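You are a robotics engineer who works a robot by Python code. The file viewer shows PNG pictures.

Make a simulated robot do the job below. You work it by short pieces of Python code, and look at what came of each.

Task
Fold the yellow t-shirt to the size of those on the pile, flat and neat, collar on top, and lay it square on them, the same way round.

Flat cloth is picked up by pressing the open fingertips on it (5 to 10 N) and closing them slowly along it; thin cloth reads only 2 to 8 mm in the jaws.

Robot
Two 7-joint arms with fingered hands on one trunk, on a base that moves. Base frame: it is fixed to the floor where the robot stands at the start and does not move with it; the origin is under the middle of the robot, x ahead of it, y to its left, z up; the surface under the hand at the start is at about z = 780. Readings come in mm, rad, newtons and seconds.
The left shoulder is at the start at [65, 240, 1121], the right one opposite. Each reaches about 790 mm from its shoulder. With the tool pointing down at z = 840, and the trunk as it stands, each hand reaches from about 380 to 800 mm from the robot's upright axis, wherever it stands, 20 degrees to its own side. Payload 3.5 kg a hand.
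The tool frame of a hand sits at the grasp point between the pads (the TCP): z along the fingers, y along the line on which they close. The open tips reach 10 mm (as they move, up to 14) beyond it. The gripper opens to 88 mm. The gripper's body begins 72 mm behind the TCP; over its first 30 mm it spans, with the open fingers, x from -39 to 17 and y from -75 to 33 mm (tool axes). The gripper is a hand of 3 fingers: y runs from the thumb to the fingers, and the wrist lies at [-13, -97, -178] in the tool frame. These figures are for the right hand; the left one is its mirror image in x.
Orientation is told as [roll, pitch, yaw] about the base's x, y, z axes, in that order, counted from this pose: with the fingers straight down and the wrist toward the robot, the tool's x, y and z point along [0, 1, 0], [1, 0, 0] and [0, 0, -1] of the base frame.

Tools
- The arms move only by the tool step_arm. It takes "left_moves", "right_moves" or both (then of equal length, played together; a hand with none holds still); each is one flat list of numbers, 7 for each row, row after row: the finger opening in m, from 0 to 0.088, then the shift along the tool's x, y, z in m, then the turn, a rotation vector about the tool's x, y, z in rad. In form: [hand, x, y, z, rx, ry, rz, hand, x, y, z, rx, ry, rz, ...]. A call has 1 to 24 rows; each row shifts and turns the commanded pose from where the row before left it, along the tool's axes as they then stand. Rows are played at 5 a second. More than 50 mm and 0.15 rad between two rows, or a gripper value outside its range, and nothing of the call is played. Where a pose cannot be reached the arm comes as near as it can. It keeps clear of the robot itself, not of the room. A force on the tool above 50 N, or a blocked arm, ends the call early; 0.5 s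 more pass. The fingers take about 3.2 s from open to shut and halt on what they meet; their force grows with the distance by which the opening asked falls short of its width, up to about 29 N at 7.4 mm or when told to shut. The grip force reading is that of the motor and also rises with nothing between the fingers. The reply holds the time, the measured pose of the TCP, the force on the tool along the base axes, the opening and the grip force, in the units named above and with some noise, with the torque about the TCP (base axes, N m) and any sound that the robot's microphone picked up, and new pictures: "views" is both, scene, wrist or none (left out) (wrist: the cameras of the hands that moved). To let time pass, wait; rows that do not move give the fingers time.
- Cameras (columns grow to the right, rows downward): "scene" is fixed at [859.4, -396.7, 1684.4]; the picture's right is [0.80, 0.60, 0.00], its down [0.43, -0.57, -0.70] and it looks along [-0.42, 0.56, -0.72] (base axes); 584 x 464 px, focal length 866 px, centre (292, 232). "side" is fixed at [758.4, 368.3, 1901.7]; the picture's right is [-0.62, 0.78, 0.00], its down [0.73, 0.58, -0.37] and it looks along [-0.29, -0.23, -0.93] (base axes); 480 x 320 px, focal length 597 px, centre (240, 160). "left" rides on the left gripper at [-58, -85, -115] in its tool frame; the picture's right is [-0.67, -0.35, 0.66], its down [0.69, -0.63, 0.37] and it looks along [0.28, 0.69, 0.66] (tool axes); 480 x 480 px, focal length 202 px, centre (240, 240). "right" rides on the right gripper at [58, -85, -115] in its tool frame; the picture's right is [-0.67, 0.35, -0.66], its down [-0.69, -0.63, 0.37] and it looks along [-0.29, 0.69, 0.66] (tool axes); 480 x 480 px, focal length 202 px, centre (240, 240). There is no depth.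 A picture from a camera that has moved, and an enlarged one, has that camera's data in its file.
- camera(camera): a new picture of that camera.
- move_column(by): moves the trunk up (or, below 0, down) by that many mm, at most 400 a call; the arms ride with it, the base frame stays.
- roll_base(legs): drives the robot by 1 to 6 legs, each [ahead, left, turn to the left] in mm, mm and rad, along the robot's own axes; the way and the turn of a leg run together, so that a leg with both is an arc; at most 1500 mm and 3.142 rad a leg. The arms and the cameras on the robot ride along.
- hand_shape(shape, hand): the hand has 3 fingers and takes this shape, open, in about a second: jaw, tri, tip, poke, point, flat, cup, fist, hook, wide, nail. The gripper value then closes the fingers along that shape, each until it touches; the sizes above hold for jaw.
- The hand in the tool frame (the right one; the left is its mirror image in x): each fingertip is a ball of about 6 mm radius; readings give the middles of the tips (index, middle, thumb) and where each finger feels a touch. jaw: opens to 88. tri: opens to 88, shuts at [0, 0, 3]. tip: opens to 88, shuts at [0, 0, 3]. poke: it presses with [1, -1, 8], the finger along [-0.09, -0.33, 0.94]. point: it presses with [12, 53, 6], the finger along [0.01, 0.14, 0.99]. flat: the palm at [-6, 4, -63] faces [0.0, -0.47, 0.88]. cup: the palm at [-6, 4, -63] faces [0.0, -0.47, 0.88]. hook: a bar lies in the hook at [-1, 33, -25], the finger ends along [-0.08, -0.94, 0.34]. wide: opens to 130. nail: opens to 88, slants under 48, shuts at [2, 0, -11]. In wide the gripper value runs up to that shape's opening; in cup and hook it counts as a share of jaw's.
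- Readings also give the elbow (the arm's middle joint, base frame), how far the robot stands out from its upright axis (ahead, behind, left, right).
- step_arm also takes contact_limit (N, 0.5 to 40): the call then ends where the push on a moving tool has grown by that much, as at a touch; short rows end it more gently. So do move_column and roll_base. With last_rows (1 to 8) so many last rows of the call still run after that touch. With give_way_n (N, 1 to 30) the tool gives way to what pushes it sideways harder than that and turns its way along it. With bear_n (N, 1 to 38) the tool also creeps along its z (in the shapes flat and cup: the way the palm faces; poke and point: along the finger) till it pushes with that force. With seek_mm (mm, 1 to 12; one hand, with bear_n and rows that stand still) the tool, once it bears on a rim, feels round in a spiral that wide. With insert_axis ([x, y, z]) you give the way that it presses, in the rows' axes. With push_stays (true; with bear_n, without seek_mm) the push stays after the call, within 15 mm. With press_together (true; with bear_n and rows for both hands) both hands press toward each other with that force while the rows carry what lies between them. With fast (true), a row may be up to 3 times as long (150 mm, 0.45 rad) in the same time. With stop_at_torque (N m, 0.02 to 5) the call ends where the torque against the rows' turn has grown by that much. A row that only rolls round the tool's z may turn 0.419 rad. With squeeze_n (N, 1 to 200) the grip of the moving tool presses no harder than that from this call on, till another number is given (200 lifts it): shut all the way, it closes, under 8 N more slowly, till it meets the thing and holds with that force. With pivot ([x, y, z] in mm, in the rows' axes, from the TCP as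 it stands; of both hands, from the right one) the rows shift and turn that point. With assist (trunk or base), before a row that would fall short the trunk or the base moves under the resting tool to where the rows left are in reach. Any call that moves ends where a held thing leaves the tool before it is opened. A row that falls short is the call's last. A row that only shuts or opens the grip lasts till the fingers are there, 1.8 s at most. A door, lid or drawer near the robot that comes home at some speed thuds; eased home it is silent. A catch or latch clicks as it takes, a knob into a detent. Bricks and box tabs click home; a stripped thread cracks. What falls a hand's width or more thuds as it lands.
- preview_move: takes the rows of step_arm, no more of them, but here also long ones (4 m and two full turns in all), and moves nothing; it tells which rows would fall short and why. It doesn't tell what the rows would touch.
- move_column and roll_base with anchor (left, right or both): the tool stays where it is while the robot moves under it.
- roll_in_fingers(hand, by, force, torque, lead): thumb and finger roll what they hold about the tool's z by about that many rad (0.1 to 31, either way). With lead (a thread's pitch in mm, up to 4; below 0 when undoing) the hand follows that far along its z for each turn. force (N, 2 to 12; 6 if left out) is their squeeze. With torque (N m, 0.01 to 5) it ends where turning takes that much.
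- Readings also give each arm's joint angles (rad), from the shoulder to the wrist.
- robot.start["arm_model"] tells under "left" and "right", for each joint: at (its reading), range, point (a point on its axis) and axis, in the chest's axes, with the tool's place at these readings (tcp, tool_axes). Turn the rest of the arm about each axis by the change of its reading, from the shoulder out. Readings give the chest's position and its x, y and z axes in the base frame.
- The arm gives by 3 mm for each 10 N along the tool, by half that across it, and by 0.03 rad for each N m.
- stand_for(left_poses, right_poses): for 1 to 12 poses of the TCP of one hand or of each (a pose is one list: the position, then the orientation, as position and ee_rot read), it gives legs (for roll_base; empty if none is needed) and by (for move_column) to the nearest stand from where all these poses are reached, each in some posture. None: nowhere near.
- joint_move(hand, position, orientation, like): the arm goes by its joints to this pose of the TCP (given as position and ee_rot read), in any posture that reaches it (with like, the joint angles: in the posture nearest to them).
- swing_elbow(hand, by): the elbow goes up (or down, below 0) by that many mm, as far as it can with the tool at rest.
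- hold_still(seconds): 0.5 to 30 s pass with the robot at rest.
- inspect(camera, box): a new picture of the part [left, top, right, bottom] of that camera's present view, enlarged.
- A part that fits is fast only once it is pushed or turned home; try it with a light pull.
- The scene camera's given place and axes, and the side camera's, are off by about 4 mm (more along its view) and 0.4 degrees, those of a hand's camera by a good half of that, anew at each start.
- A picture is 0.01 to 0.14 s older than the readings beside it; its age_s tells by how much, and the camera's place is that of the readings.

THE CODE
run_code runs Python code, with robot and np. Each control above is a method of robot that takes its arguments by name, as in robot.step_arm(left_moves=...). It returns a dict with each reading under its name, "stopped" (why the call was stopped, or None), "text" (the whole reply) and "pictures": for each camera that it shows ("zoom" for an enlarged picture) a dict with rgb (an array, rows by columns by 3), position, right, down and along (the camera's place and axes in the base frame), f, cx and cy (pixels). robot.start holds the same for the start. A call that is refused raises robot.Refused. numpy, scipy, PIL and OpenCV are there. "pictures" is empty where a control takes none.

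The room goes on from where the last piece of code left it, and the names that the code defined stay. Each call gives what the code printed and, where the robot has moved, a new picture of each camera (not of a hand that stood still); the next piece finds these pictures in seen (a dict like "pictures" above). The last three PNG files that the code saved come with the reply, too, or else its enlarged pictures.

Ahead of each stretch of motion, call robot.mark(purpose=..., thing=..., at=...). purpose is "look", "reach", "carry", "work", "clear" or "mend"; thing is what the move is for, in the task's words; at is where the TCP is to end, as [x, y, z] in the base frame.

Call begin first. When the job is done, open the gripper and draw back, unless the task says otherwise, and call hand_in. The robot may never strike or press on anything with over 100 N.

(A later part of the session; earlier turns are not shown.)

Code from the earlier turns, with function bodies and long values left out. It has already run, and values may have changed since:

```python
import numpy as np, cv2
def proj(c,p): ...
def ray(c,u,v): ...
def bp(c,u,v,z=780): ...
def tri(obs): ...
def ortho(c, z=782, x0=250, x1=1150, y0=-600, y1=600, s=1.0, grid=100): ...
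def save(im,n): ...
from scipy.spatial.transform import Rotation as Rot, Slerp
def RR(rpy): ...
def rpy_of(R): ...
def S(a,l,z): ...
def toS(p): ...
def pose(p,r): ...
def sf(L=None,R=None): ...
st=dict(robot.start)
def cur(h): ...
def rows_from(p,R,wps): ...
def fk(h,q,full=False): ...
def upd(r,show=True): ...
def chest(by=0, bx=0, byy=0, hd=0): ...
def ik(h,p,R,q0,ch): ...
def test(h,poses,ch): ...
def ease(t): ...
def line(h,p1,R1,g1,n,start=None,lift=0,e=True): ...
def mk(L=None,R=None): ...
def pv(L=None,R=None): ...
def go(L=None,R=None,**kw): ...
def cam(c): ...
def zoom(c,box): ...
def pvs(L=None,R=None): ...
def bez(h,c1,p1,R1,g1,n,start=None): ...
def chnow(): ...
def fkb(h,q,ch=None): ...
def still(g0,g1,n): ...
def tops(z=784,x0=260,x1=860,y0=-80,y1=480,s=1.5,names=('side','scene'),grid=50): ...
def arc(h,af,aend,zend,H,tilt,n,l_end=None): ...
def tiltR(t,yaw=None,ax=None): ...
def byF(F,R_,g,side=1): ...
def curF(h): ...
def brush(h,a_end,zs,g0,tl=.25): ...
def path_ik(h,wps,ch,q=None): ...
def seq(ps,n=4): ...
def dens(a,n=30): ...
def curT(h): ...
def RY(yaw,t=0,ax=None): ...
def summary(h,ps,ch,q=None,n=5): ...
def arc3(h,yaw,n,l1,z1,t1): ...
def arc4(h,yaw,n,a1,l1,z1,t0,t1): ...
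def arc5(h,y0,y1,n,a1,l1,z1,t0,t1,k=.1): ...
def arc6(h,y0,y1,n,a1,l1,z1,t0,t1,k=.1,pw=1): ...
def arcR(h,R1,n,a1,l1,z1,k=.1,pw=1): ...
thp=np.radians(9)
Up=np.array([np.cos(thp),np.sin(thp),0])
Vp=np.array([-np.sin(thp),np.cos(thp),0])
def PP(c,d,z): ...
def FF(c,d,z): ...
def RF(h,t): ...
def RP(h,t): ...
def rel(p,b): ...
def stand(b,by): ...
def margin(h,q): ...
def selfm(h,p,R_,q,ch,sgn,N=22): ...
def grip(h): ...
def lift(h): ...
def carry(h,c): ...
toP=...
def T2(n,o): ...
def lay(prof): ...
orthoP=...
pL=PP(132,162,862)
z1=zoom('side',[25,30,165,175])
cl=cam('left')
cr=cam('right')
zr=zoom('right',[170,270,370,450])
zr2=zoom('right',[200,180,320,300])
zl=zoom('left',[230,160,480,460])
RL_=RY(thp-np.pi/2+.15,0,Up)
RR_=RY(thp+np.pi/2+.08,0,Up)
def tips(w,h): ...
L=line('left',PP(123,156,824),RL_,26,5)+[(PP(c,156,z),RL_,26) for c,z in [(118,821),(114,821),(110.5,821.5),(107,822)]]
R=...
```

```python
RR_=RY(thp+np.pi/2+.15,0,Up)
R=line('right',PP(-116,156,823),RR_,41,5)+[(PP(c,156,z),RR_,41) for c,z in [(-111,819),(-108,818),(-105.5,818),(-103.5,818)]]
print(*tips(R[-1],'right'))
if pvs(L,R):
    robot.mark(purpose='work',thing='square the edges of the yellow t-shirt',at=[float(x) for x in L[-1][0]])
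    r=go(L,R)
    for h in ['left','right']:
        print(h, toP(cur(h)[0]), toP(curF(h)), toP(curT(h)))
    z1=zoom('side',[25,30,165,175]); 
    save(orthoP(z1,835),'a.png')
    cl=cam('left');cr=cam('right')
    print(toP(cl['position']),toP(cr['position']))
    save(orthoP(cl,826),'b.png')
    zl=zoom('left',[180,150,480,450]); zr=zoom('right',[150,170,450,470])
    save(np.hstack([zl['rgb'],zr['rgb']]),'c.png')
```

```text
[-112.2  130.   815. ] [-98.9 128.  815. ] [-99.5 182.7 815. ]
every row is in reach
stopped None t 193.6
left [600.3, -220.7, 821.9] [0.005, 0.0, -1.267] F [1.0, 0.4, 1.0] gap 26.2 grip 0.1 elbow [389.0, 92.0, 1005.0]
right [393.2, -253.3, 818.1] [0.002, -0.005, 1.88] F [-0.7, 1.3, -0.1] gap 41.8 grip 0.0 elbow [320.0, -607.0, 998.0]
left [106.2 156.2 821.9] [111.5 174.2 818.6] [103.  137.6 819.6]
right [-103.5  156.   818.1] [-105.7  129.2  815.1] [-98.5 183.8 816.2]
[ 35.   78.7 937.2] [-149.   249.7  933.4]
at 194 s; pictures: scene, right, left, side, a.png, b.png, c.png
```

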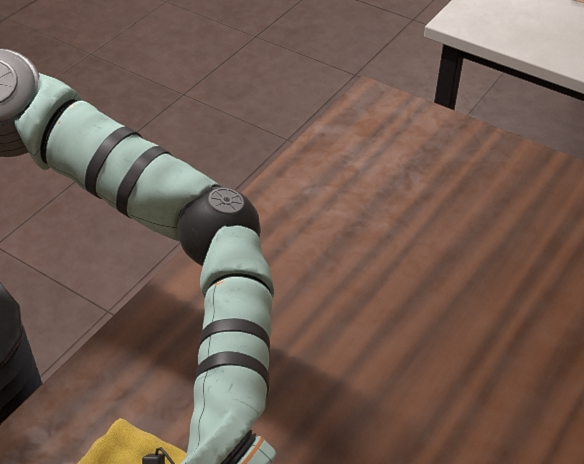

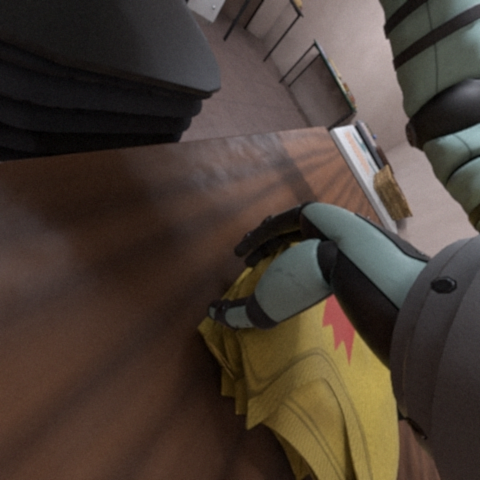

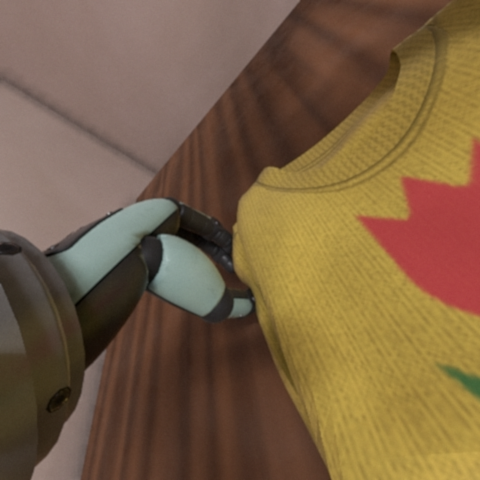

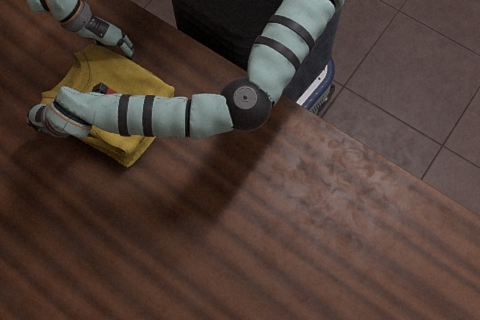

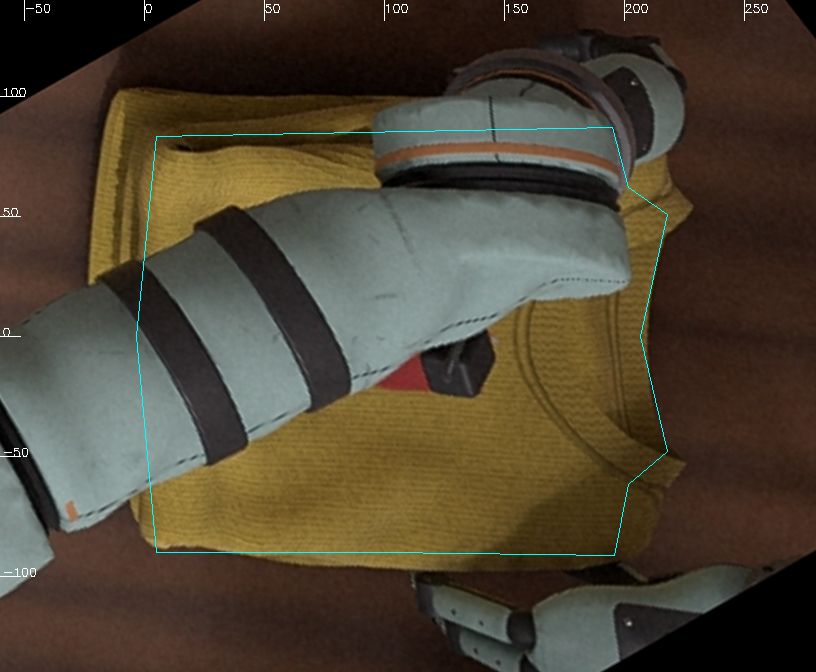

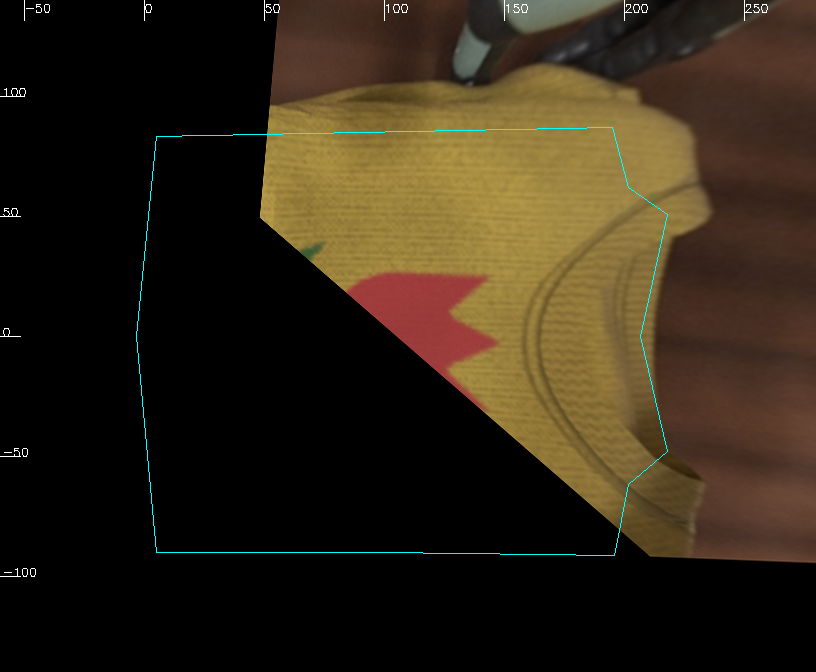

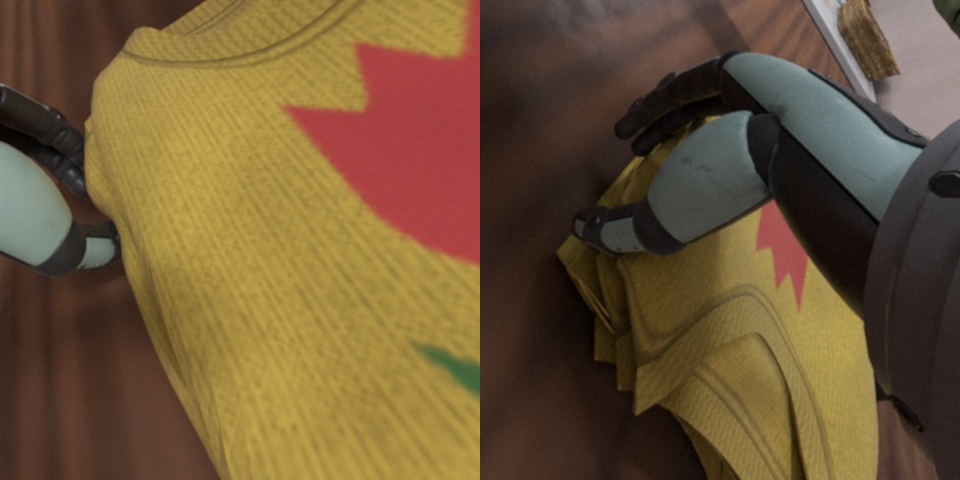

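```python
zl=zoom('left',[190,190,330,370]); save(cv2.resize(zl['rgb'],None,fx=2,fy=2,interpolation=cv2.INTER_CUBIC),'a.png')
zr=zoom('right',[170,260,330,440]); save(cv2.resize(zr['rgb'],None,fx=2,fy=2,interpolation=cv2.INTER_CUBIC),'b.png')
z2=zoom('side',[20,80,150,175]); save(cv2.resize(z2['rgb'],None,fx=2,fy=2,interpolation=cv2.INTER_CUBIC),'c.png')
print(st['text'])
```

```text
clock: 193.6
left_position: [600.3, -220.7, 821.9]
left_ee_rot: [0.005, 0.0, -1.267]
left_contact_force: [1.0, 0.4, 1.0]
left_moment: [0.1, 0.01, -0.19]
left_finger_gap: 26.2
left_grip_force: 0.1
left_shape: jaw
left_fingertips: [[-4.3, 18.4, 4.0], [9.6, 18.7, 2.6], [-0.4, -18.9, 2.3]]
left_joint angles: [1.546, 0.534, -1.114, 1.192, 1.88, -1.143, -0.079]
left_elbow: [389.0, 92.0, 1005.0]
right_position: [393.2, -253.3, 818.1]
right_ee_rot: [0.002, -0.005, 1.88]
right_contact_force: [-0.7, 1.3, -0.1]
right_moment: [-0.13, 0.07, -0.03]
right_finger_gap: 41.8
right_grip_force: 0.0
right_shape: jaw
right_fingertips: [[4.7, 27.0, 3.1], [-8.5, 26.6, 3.1], [-0.7, -28.2, 1.8]]
right_touch: [-, [-14.0, 26.5, 4.1], [-5.9, -29.1, 3.9]]
right_joint angles: [1.283, 1.016, -1.056, 2.051, -1.726, 1.262, 2.084]
right_elbow: [320.0, -607.0, 998.0]
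left joints allow a turn about the tool's z of: [0.698, -2.443]
right joints allow a turn about the tool's z of: [0.873, -6.283]
trunk travel left (down, up): [-143.0, 311.0]
robot x, y, heading: [-17.9, -181.5, -0.002]
stands out: [650.0, 240.0, 340.0, 490.0]
chest position: [35.3, -183.2, 1058.7]
chest axes: [[0.9663, -0.0038, -0.2574], [0.0041, 1.0, 0.0005], [0.2573, -0.0016, 0.9663]]
at 194 s; pictures: a.png, b.png, c.png
```

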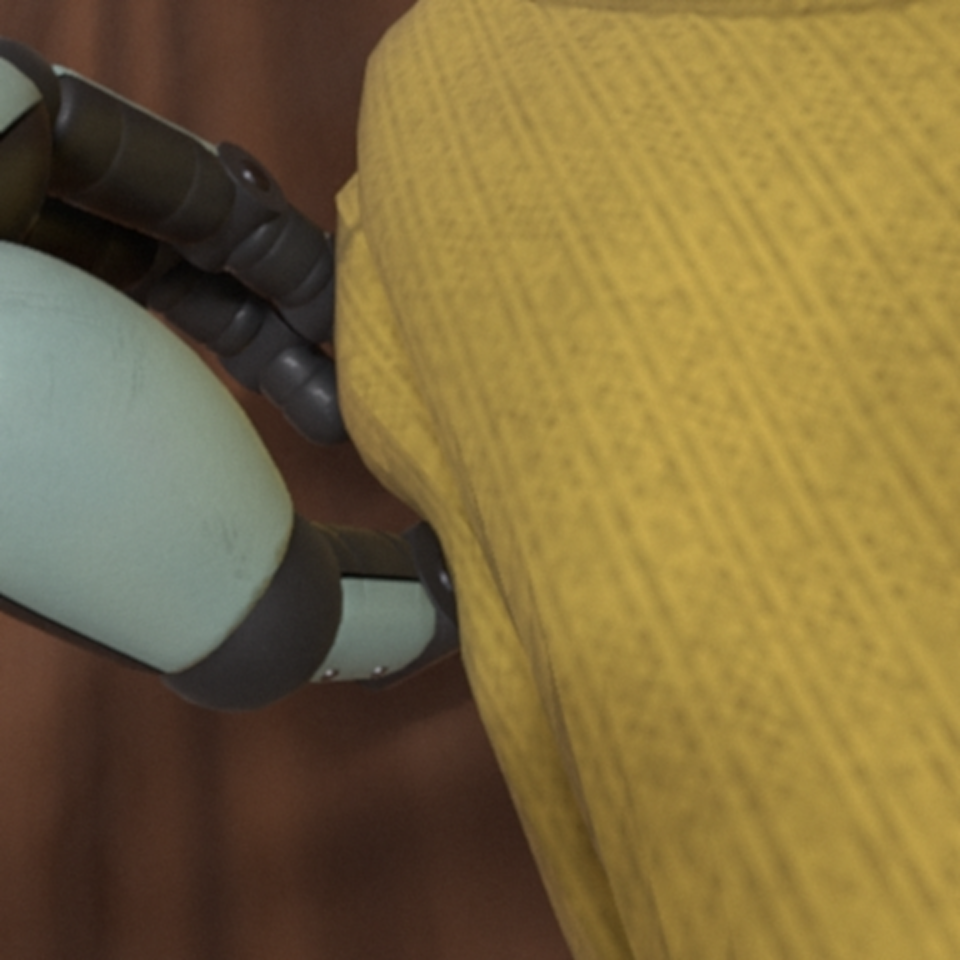

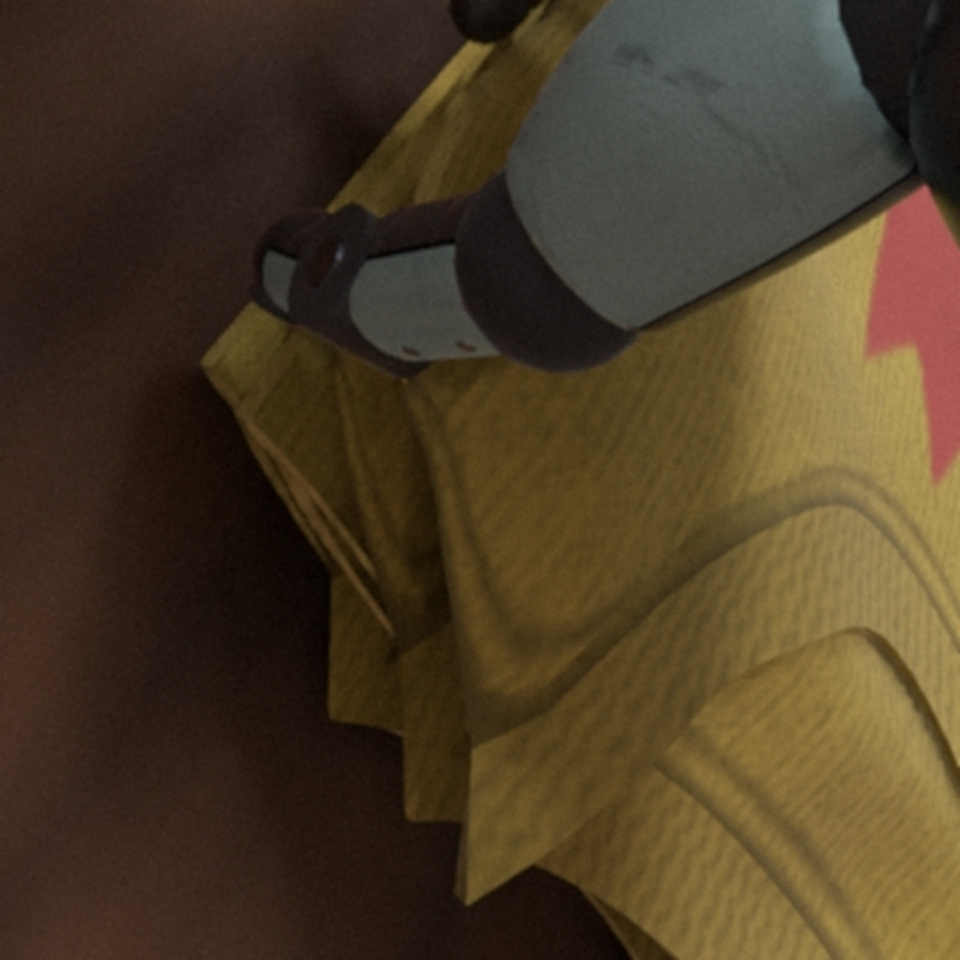

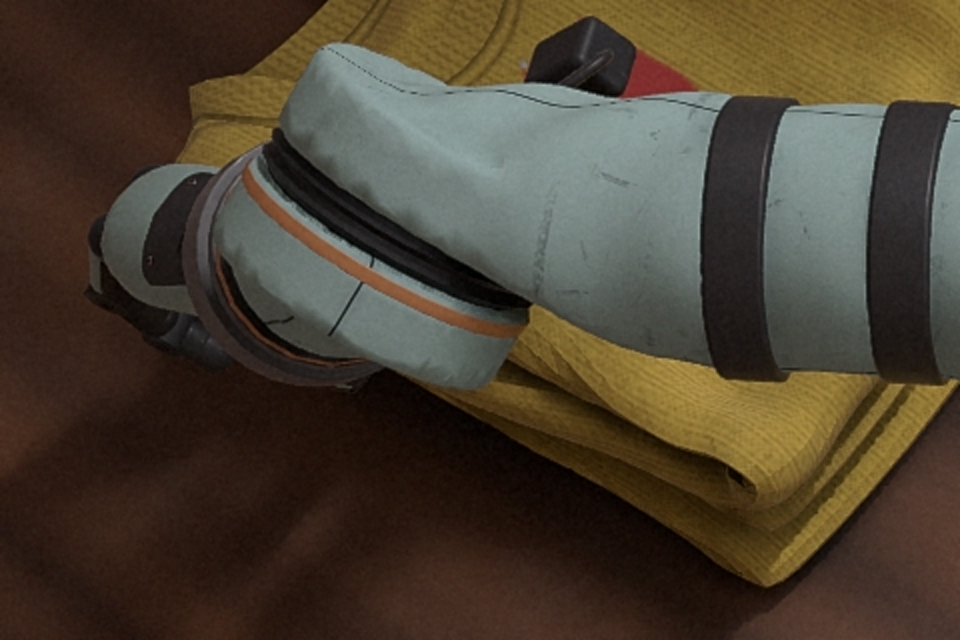

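```python
RLt=Rot.from_rotvec(Vp*0.12).as_matrix()@RL_
print('tool z in pile frame',RLt[:,2]@Up,RLt[:,2]@-Vp,RLt[2,2])
L=[(PP(112,155,822.5),RL_,26),(PP(116,148,823.5),Rot.from_rotvec(Vp*0.06).as_matrix()@RL_,26),(PP(116,139,824.5),RLt,26)]+[(PP(c,137,825),RLt,26) for c in [113,109.5,106,103,100]]
for l in L: print(*tips(l,'left'))
if pvs(L,None):
    robot.mark(purpose='work',thing='square the edges of the yellow t-shirt',at=[float(x) for x in L[-1][0]])
    r=go(L,None)
    print([x for x in st['text'].split('\n') if 'touch' in x])
    for h in ['left','right']:
        print(h, toP(cur(h)[0]), toP(curF(h)), toP(curT(h)))
    z1=zoom('side',[25,30,165,175]); 
    save(orthoP(z1,835),'a.png')
    cl=cam('left');cr=cam('right')
    print(toP(cl['position']),toP(cr['position']))
    save(orthoP(cl,835),'b.png')
    zl=zoom('left',[180,150,420,390]); zr=zoom('right',[150,170,450,470])
    save(np.hstack([zl['rgb'],zr['rgb']]),'c.png')
```

```text
tool z in pile frame -0.11971220728891938 -5.339640628349199e-19 -0.9928086358538664
[110.3 175.  819.5] [123.5 173.  819.5] [109.1 135.7 819.5]
[114.1 168.  820.6] [127.3 166.  819.8] [112.9 128.7 820.7]
[113.9 159.  821.7] [127.1 157.  820.1] [112.7 119.7 821.9]
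[110.9 157.  822.2] [124.1 155.  820.6] [109.7 117.7 822.4]
[107.4 157.  822.2] [120.6 155.  820.6] [106.2 117.7 822.4]
[103.9 157.  822.2] [117.1 155.  820.6] [102.7 117.7 822.4]
[100.9 157.  822.2] [114.1 155.  820.6] [ 99.7 117.7 822.4]
[ 97.9 157.  822.2] [111.1 155.  820.6] [ 96.7 117.7 822.4]
every row is in reach
stopped None t 195.7
left [591.7, -202.1, 824.7] [-0.12, 0.012, -1.26] F [2.0, 0.8, 2.8] gap 26.2 grip 0.0 elbow [387.0, 101.0, 1003.0]
right [393.4, -253.2, 818.0] [0.002, -0.005, 1.878] F [-0.2, 1.4, -0.3] gap 41.1 grip 0.0 elbow [320.0, -607.0, 998.0]
[]
left [100.6 136.5 824.7] [105.6 154.5 820.9] [ 97.  117.9 822.7]
right [-103.3  156.   818. ] [-105.1  129.2  814.9] [-99.4 182.5 815.2]
[ 43.7  58.7 947.4] [-148.9  249.7  933.3]
at 196 s; pictures: scene, left, side, a.png, b.png, c.png
```

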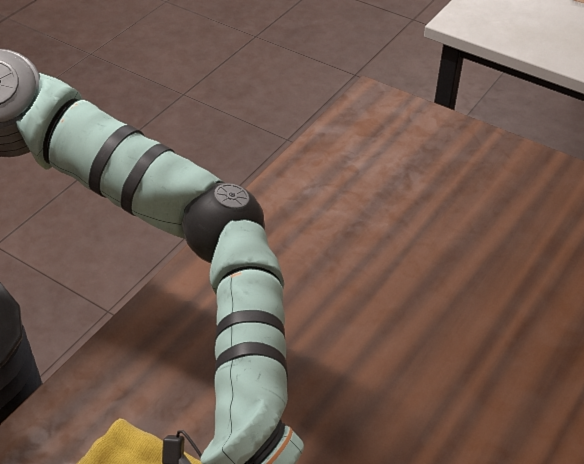

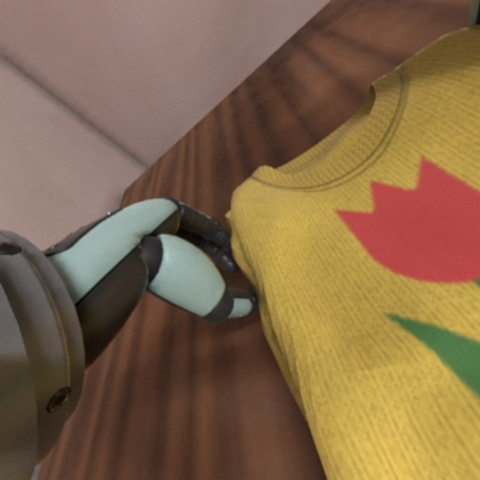

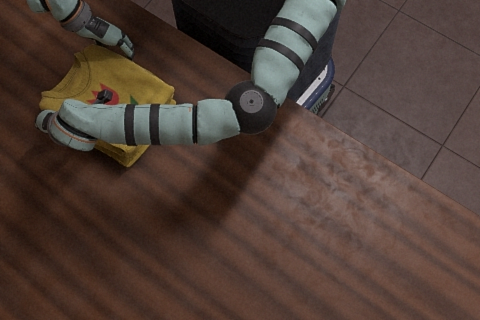

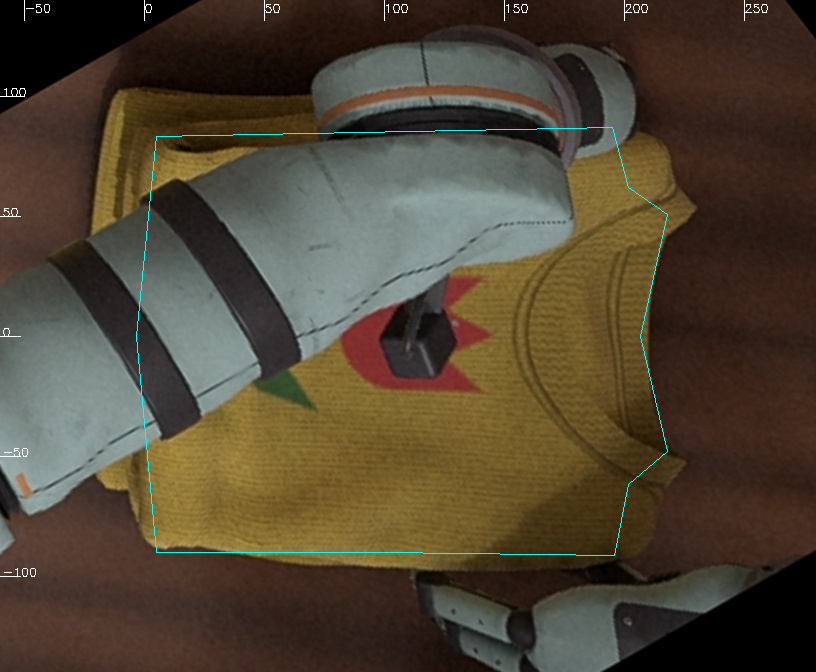

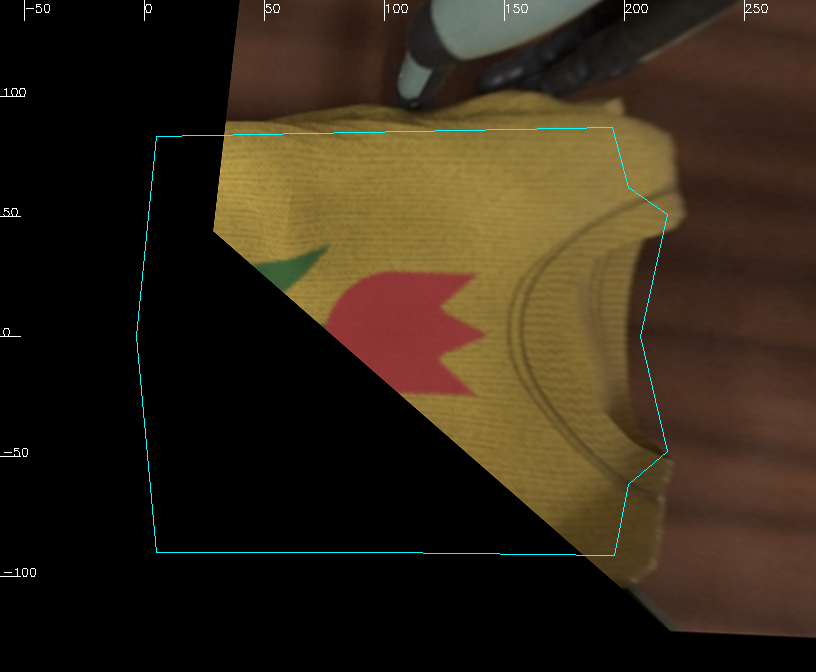

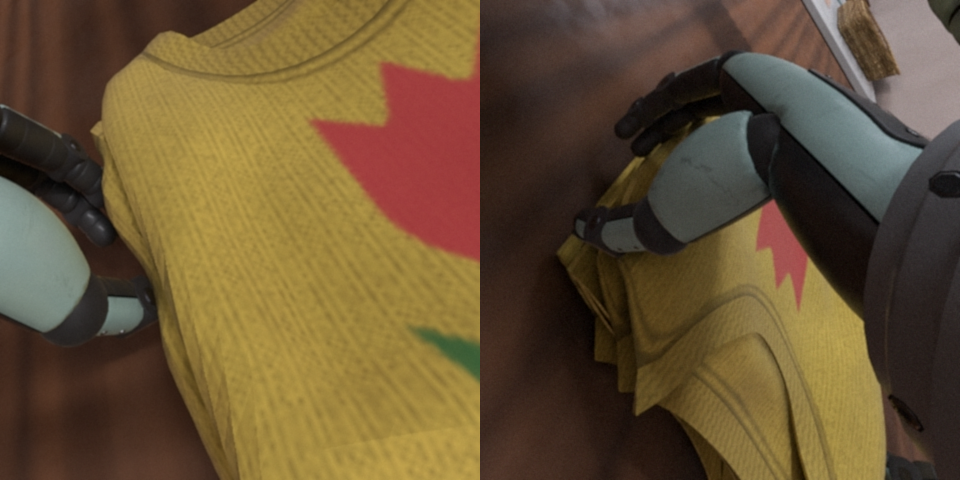

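```python
zl=zoom('left',[195,190,315,350]); save(cv2.resize(zl['rgb'],None,fx=2,fy=2,interpolation=cv2.INTER_CUBIC),'a.png')
im=cv2.resize(zl['rgb'],None,fx=2,fy=2,interpolation=cv2.INTER_CUBIC).copy()
for z,col in [(822,(255,0,0)),(830,(0,255,0)),(838,(0,128,255))]:
    for c in [93]:
        pts=np.array([PP(c,d,z) for d in range(80,211,10)])
        uv=proj(zl,pts)*2
        cv2.polylines(im,[np.int32(uv)],False,col,1)
        for q,d in zip(uv,range(80,211,10)):
            if d%20==0: cv2.putText(im,str(d),(int(q[0]),int(q[1])),0,.4,col,1)
save(im,'b.png')
z2=zoom('side',[20,80,150,175]); save(cv2.resize(z2['rgb'],None,fx=2,fy=2,interpolation=cv2.INTER_CUBIC),'c.png')
```

```text
at 196 s; pictures: a.png, b.png, c.png
```

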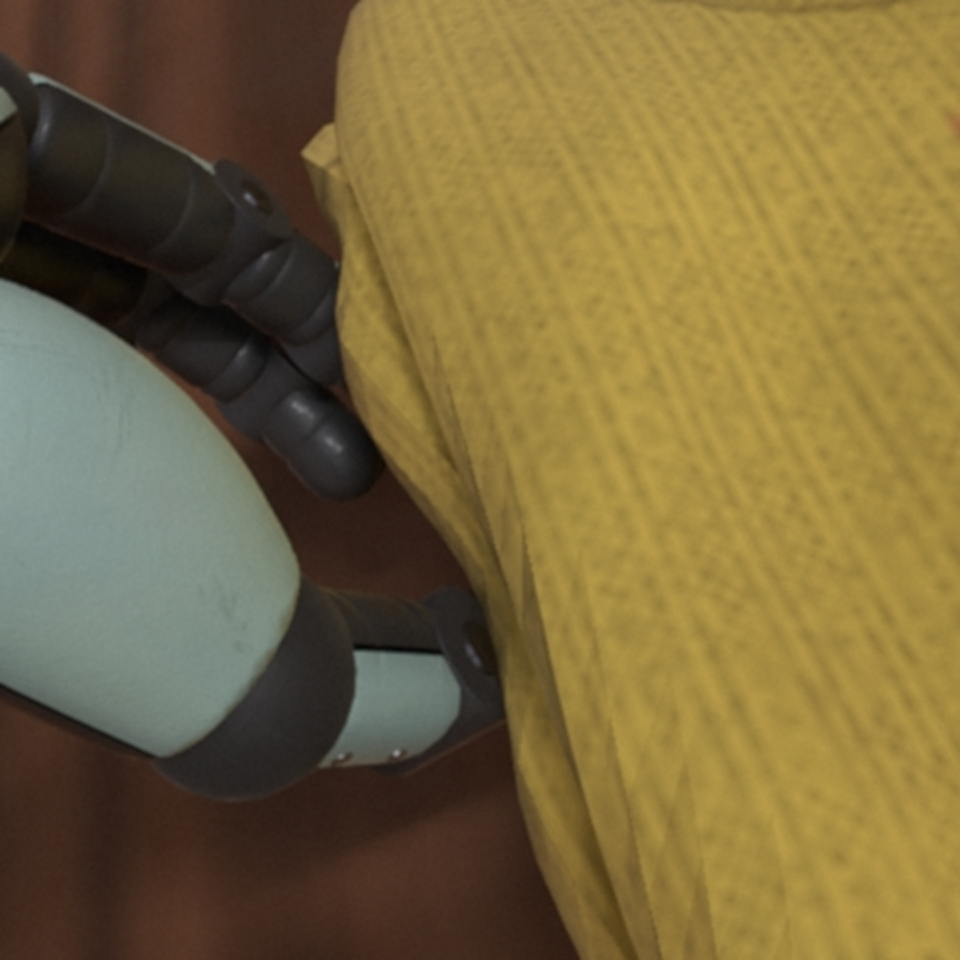

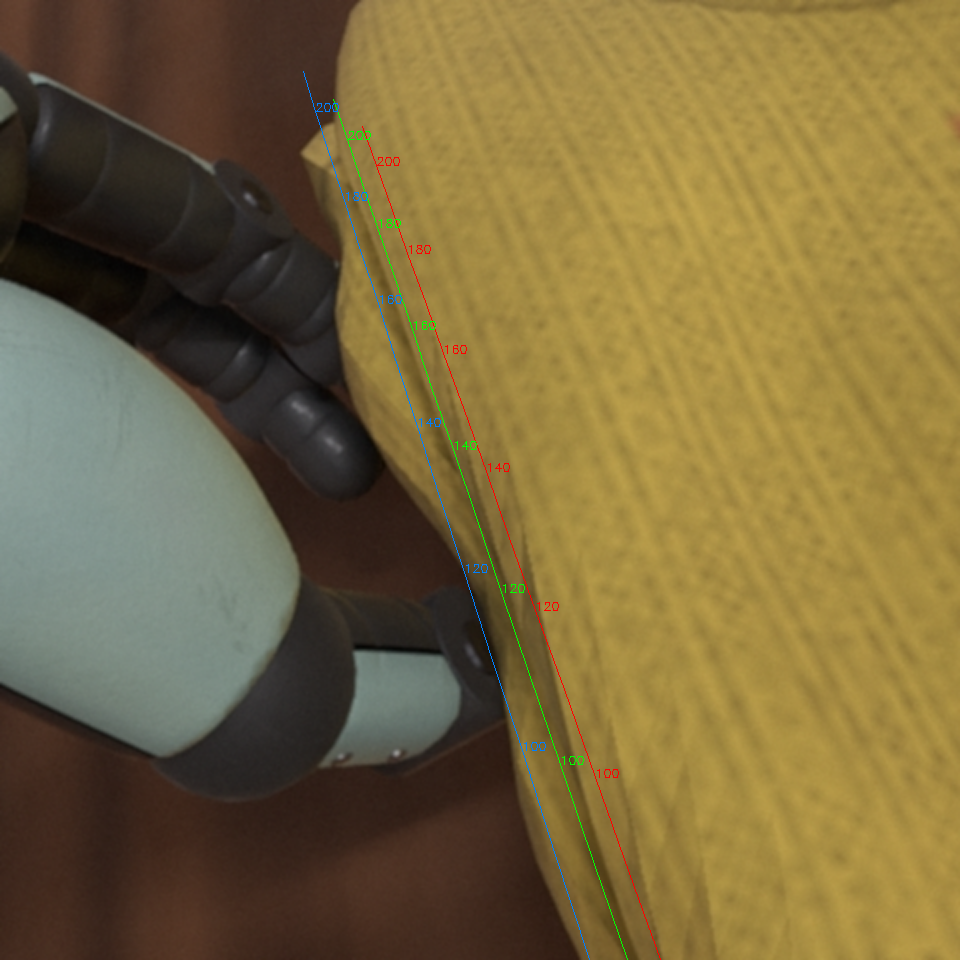

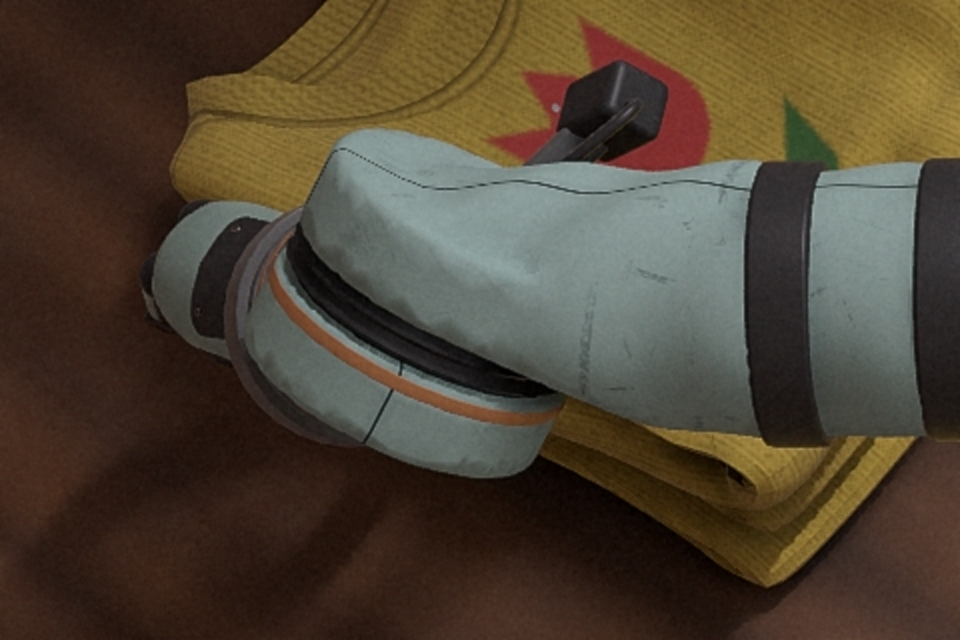

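```python
L=[(PP(c,d,z),RLt,26) for c,d,z in [(98.5,136,826),(96.5,135,827),(94.5,134,828),(93.5,134,828.5)]]
robot.mark(purpose='work',thing='square the edges of the yellow t-shirt',at=[float(x) for x in L[-1][0]])
r=go(L,None)
print([x for x in st['text'].split('\n') if 'touch' in x])
for h in ['left','right']:
    print(h, toP(cur(h)[0]), toP(curF(h)), toP(curT(h)))
z1=zoom('side',[25,30,165,175]); 
save(orthoP(z1,835),'a.png')
cl=cam('left');cr=cam('right')
print(toP(cl['position']),toP(cr['position']))
save(orthoP(cl,835),'b.png')
zl=zoom('left',[180,150,420,390]); zr=zoom('right',[150,170,450,470])
save(np.hstack([zl['rgb'],zr['rgb']]),'c.png')
```

```text
stopped None t 197.5
left [585.0, -200.7, 828.5] [-0.115, 0.024, -1.26] F [4.5, 0.6, 1.7] gap 26.2 grip 0.1 elbow [386.0, 107.0, 1006.0]
right [393.1, -252.8, 818.4] [0.004, -0.005, 1.88] F [-2.4, 0.7, -1.0] gap 41.5 grip 0.0 elbow [320.0, -607.0, 998.0]
['left_touch: [[-7.6, 21.2, 9.8], -, -]', 'right_touch: [-, [-13.6, 26.4, 3.9], [-5.2, -27.9, 4.5]]']
left [ 94.2 134.1 828.5] [ 99.2 152.  824.5] [ 90.6 115.5 826.7]
right [-103.5  155.5  818.4] [-105.5  128.5  815.5] [-100.1  181.9  815.4]
[ 36.8  58.  951.9] [-148.9  249.2  933.6]
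at 198 s; pictures: scene, left, side, a.png, b.png, c.png
```

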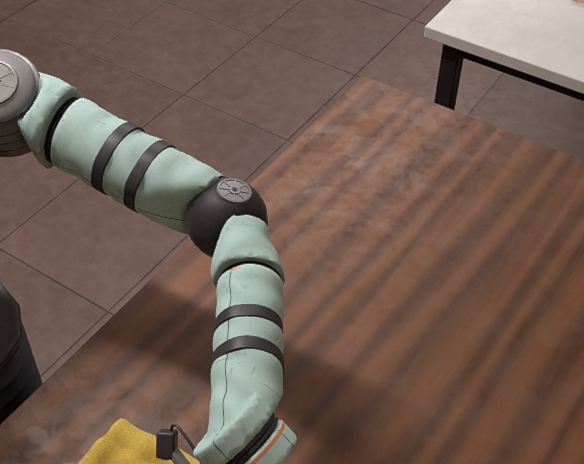

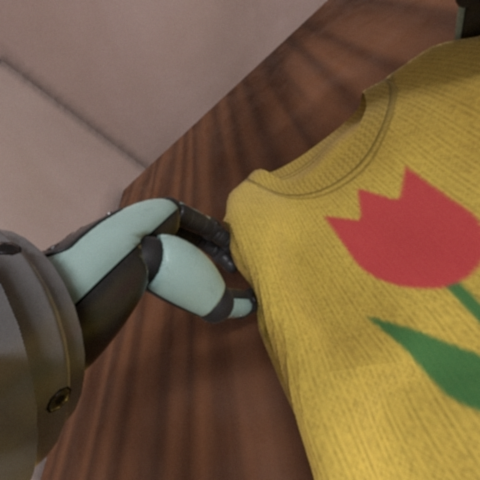

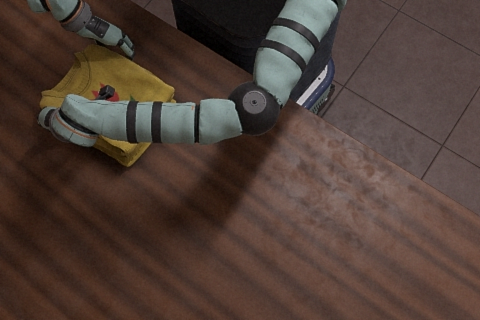

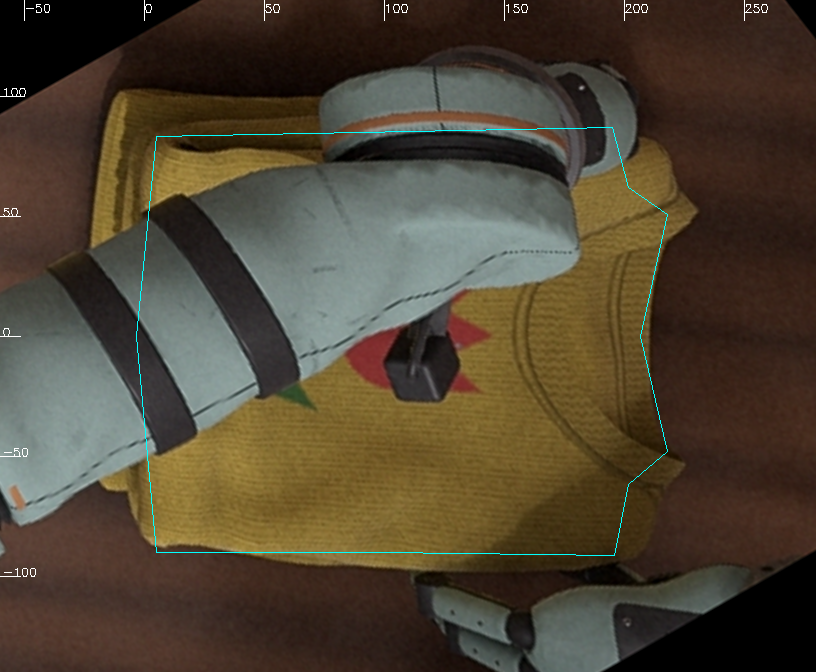

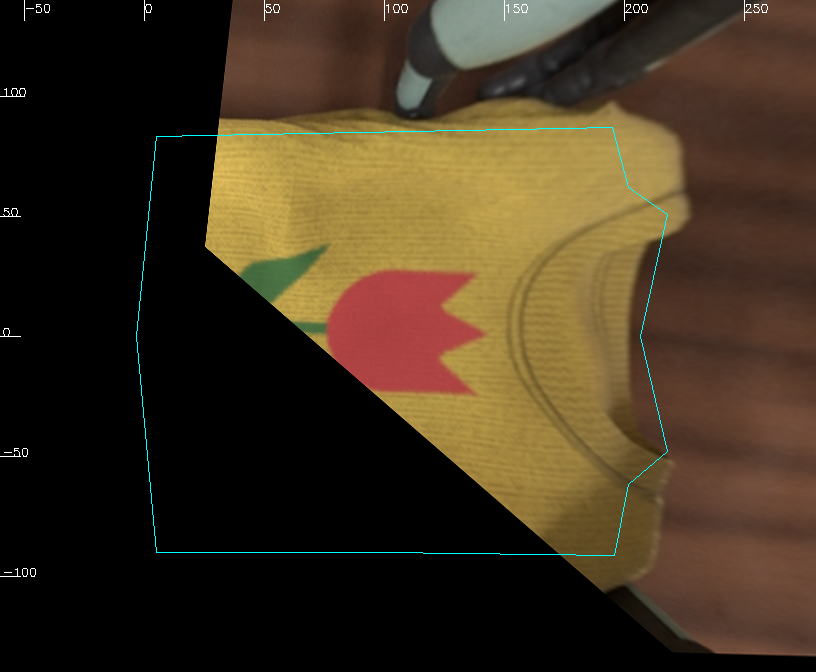

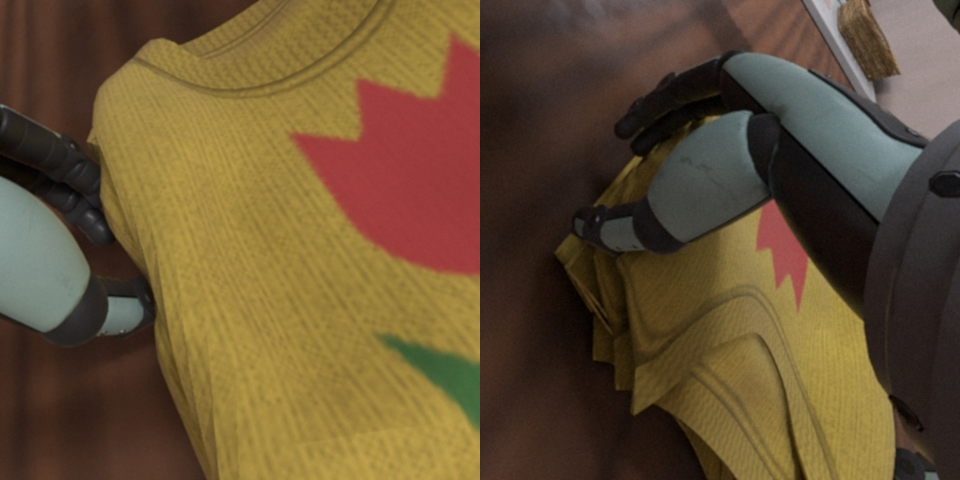

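```python
L=[(PP(c,d,z),RLt,g) for c,d,z,g in [(98,134,828.5,26),(106,133,829,28),(116,130,833,32),(125,124,843,37),(131,114,858,42)]]
R=[(PP(c,d,z),RR_,g) for c,d,z,g in [(-106,156,818.5,41),(-111,156,819.5,41),(-117,157,824,44),(-123,160,835,48),(-127,166,852,53)]]
if pvs(L,R):
    robot.mark(purpose='clear',thing='yellow t-shirt',at=[float(x) for x in L[-1][0]])
    r=go(L,R)
    z1=zoom('side',[25,30,165,175]); 
    save(orthoP(z1,835),'a.png')
    cl=cam('left');cr=cam('right')
    print(toP(cl['position']),toP(cr['position']))
    save(orthoP(cl,835),'b.png')
    zl=zoom('left',[230,150,480,440]); zr=zoom('right',[150,170,450,470])
    save(np.hstack([zl['rgb'],zr['rgb']]),'c.png')
```

```text
every row is in reach
stopped None t 199.0
left [617.6, -174.8, 858.1] [-0.12, 0.012, -1.269] F [0.6, 0.2, 1.3] gap 40.8 grip 0.0 elbow [390.0, 101.0, 1021.0]
right [371.2, -266.6, 852.0] [-0.002, 0.002, 1.876] F [0.5, 1.7, -0.7] gap 52.4 grip 0.0 elbow [309.0, -623.9, 1018.0]
[ 74.2  35.5 980.8] [-173.6  258.7  967.8]
at 199 s; pictures: scene, right, left, side, a.png, b.png, c.png
```

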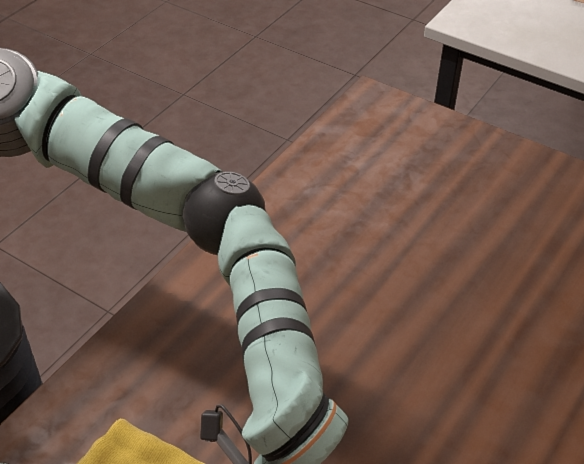

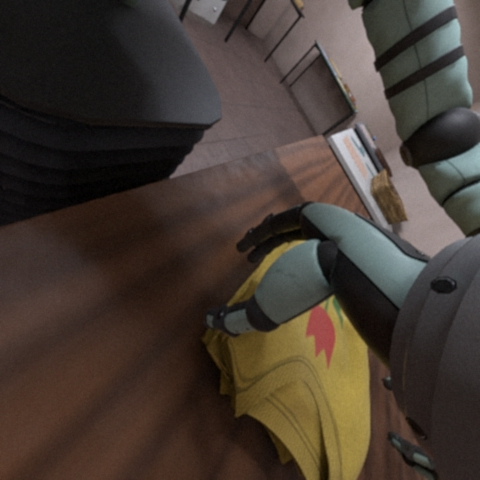

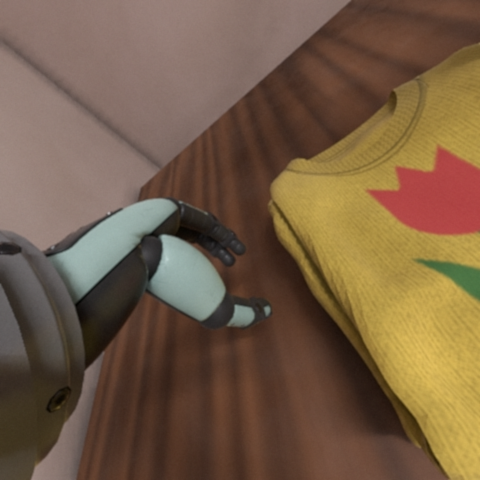

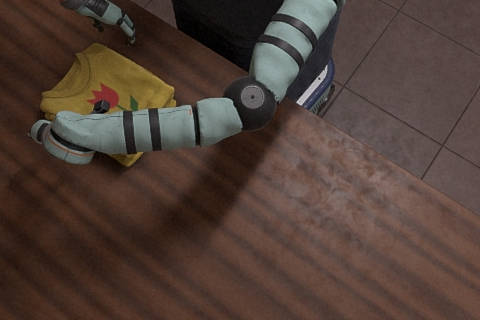

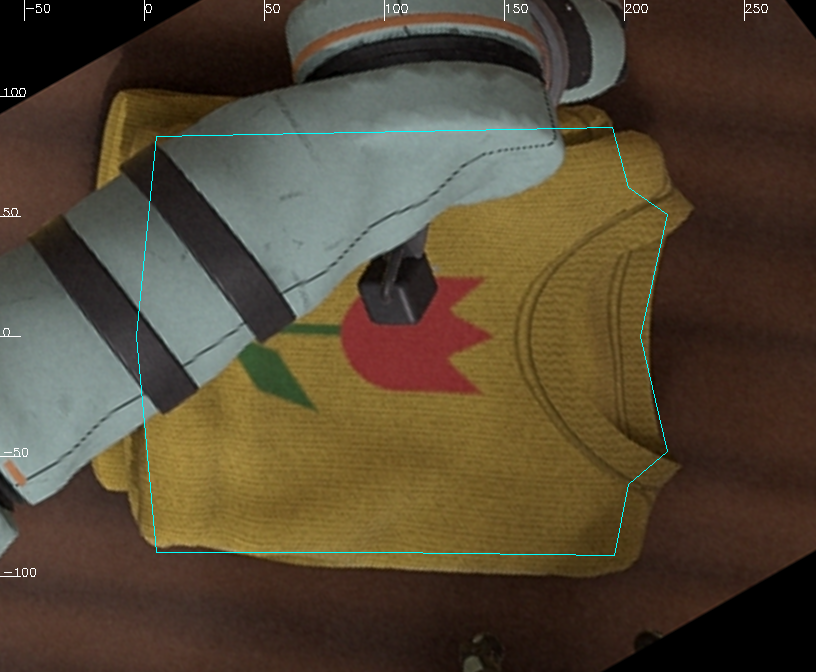

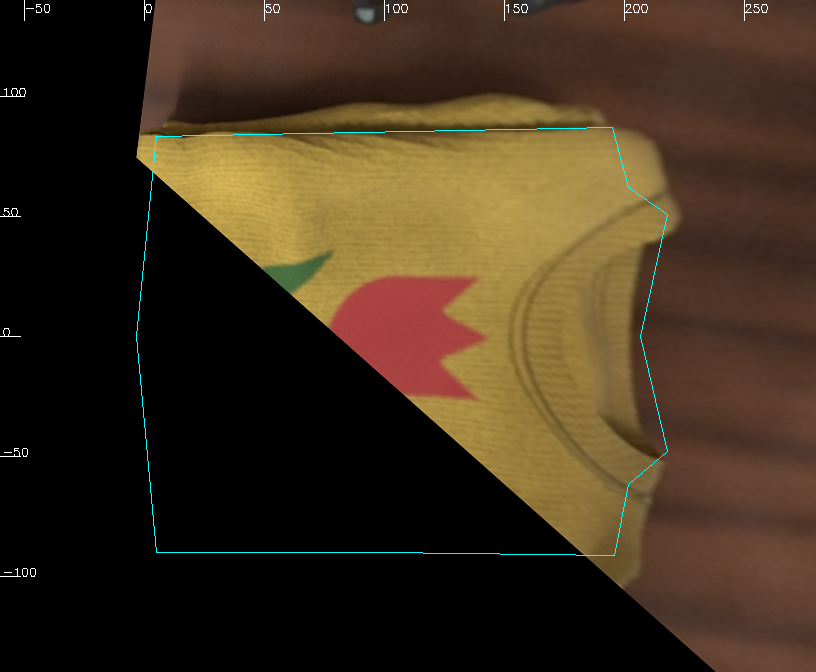

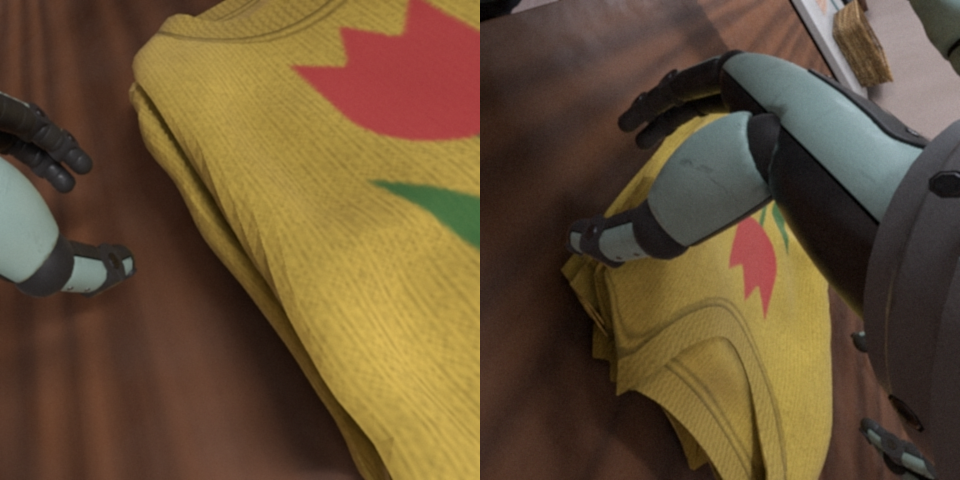

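```python
zs=zoom('side',[30,30,190,140]); save(cv2.resize(zs['rgb'],None,fx=2,fy=2,interpolation=cv2.INTER_CUBIC),'a.png')
zr=zoom('right',[180,230,430,480]); save(cv2.resize(zr['rgb'],None,fx=2,fy=2,interpolation=cv2.INTER_CUBIC),'b.png')
zl=zoom('left',[230,30,480,480]); save(cv2.resize(zl['rgb'],None,fx=2,fy=2,interpolation=cv2.INTER_CUBIC),'c.png')
print(zs['rgb'].shape,zr['rgb'].shape,zl['rgb'].shape)
```

```text
(320, 480, 3) (480, 480, 3) (480, 480, 3)
at 199 s; pictures: a.png, b.png, c.png
```

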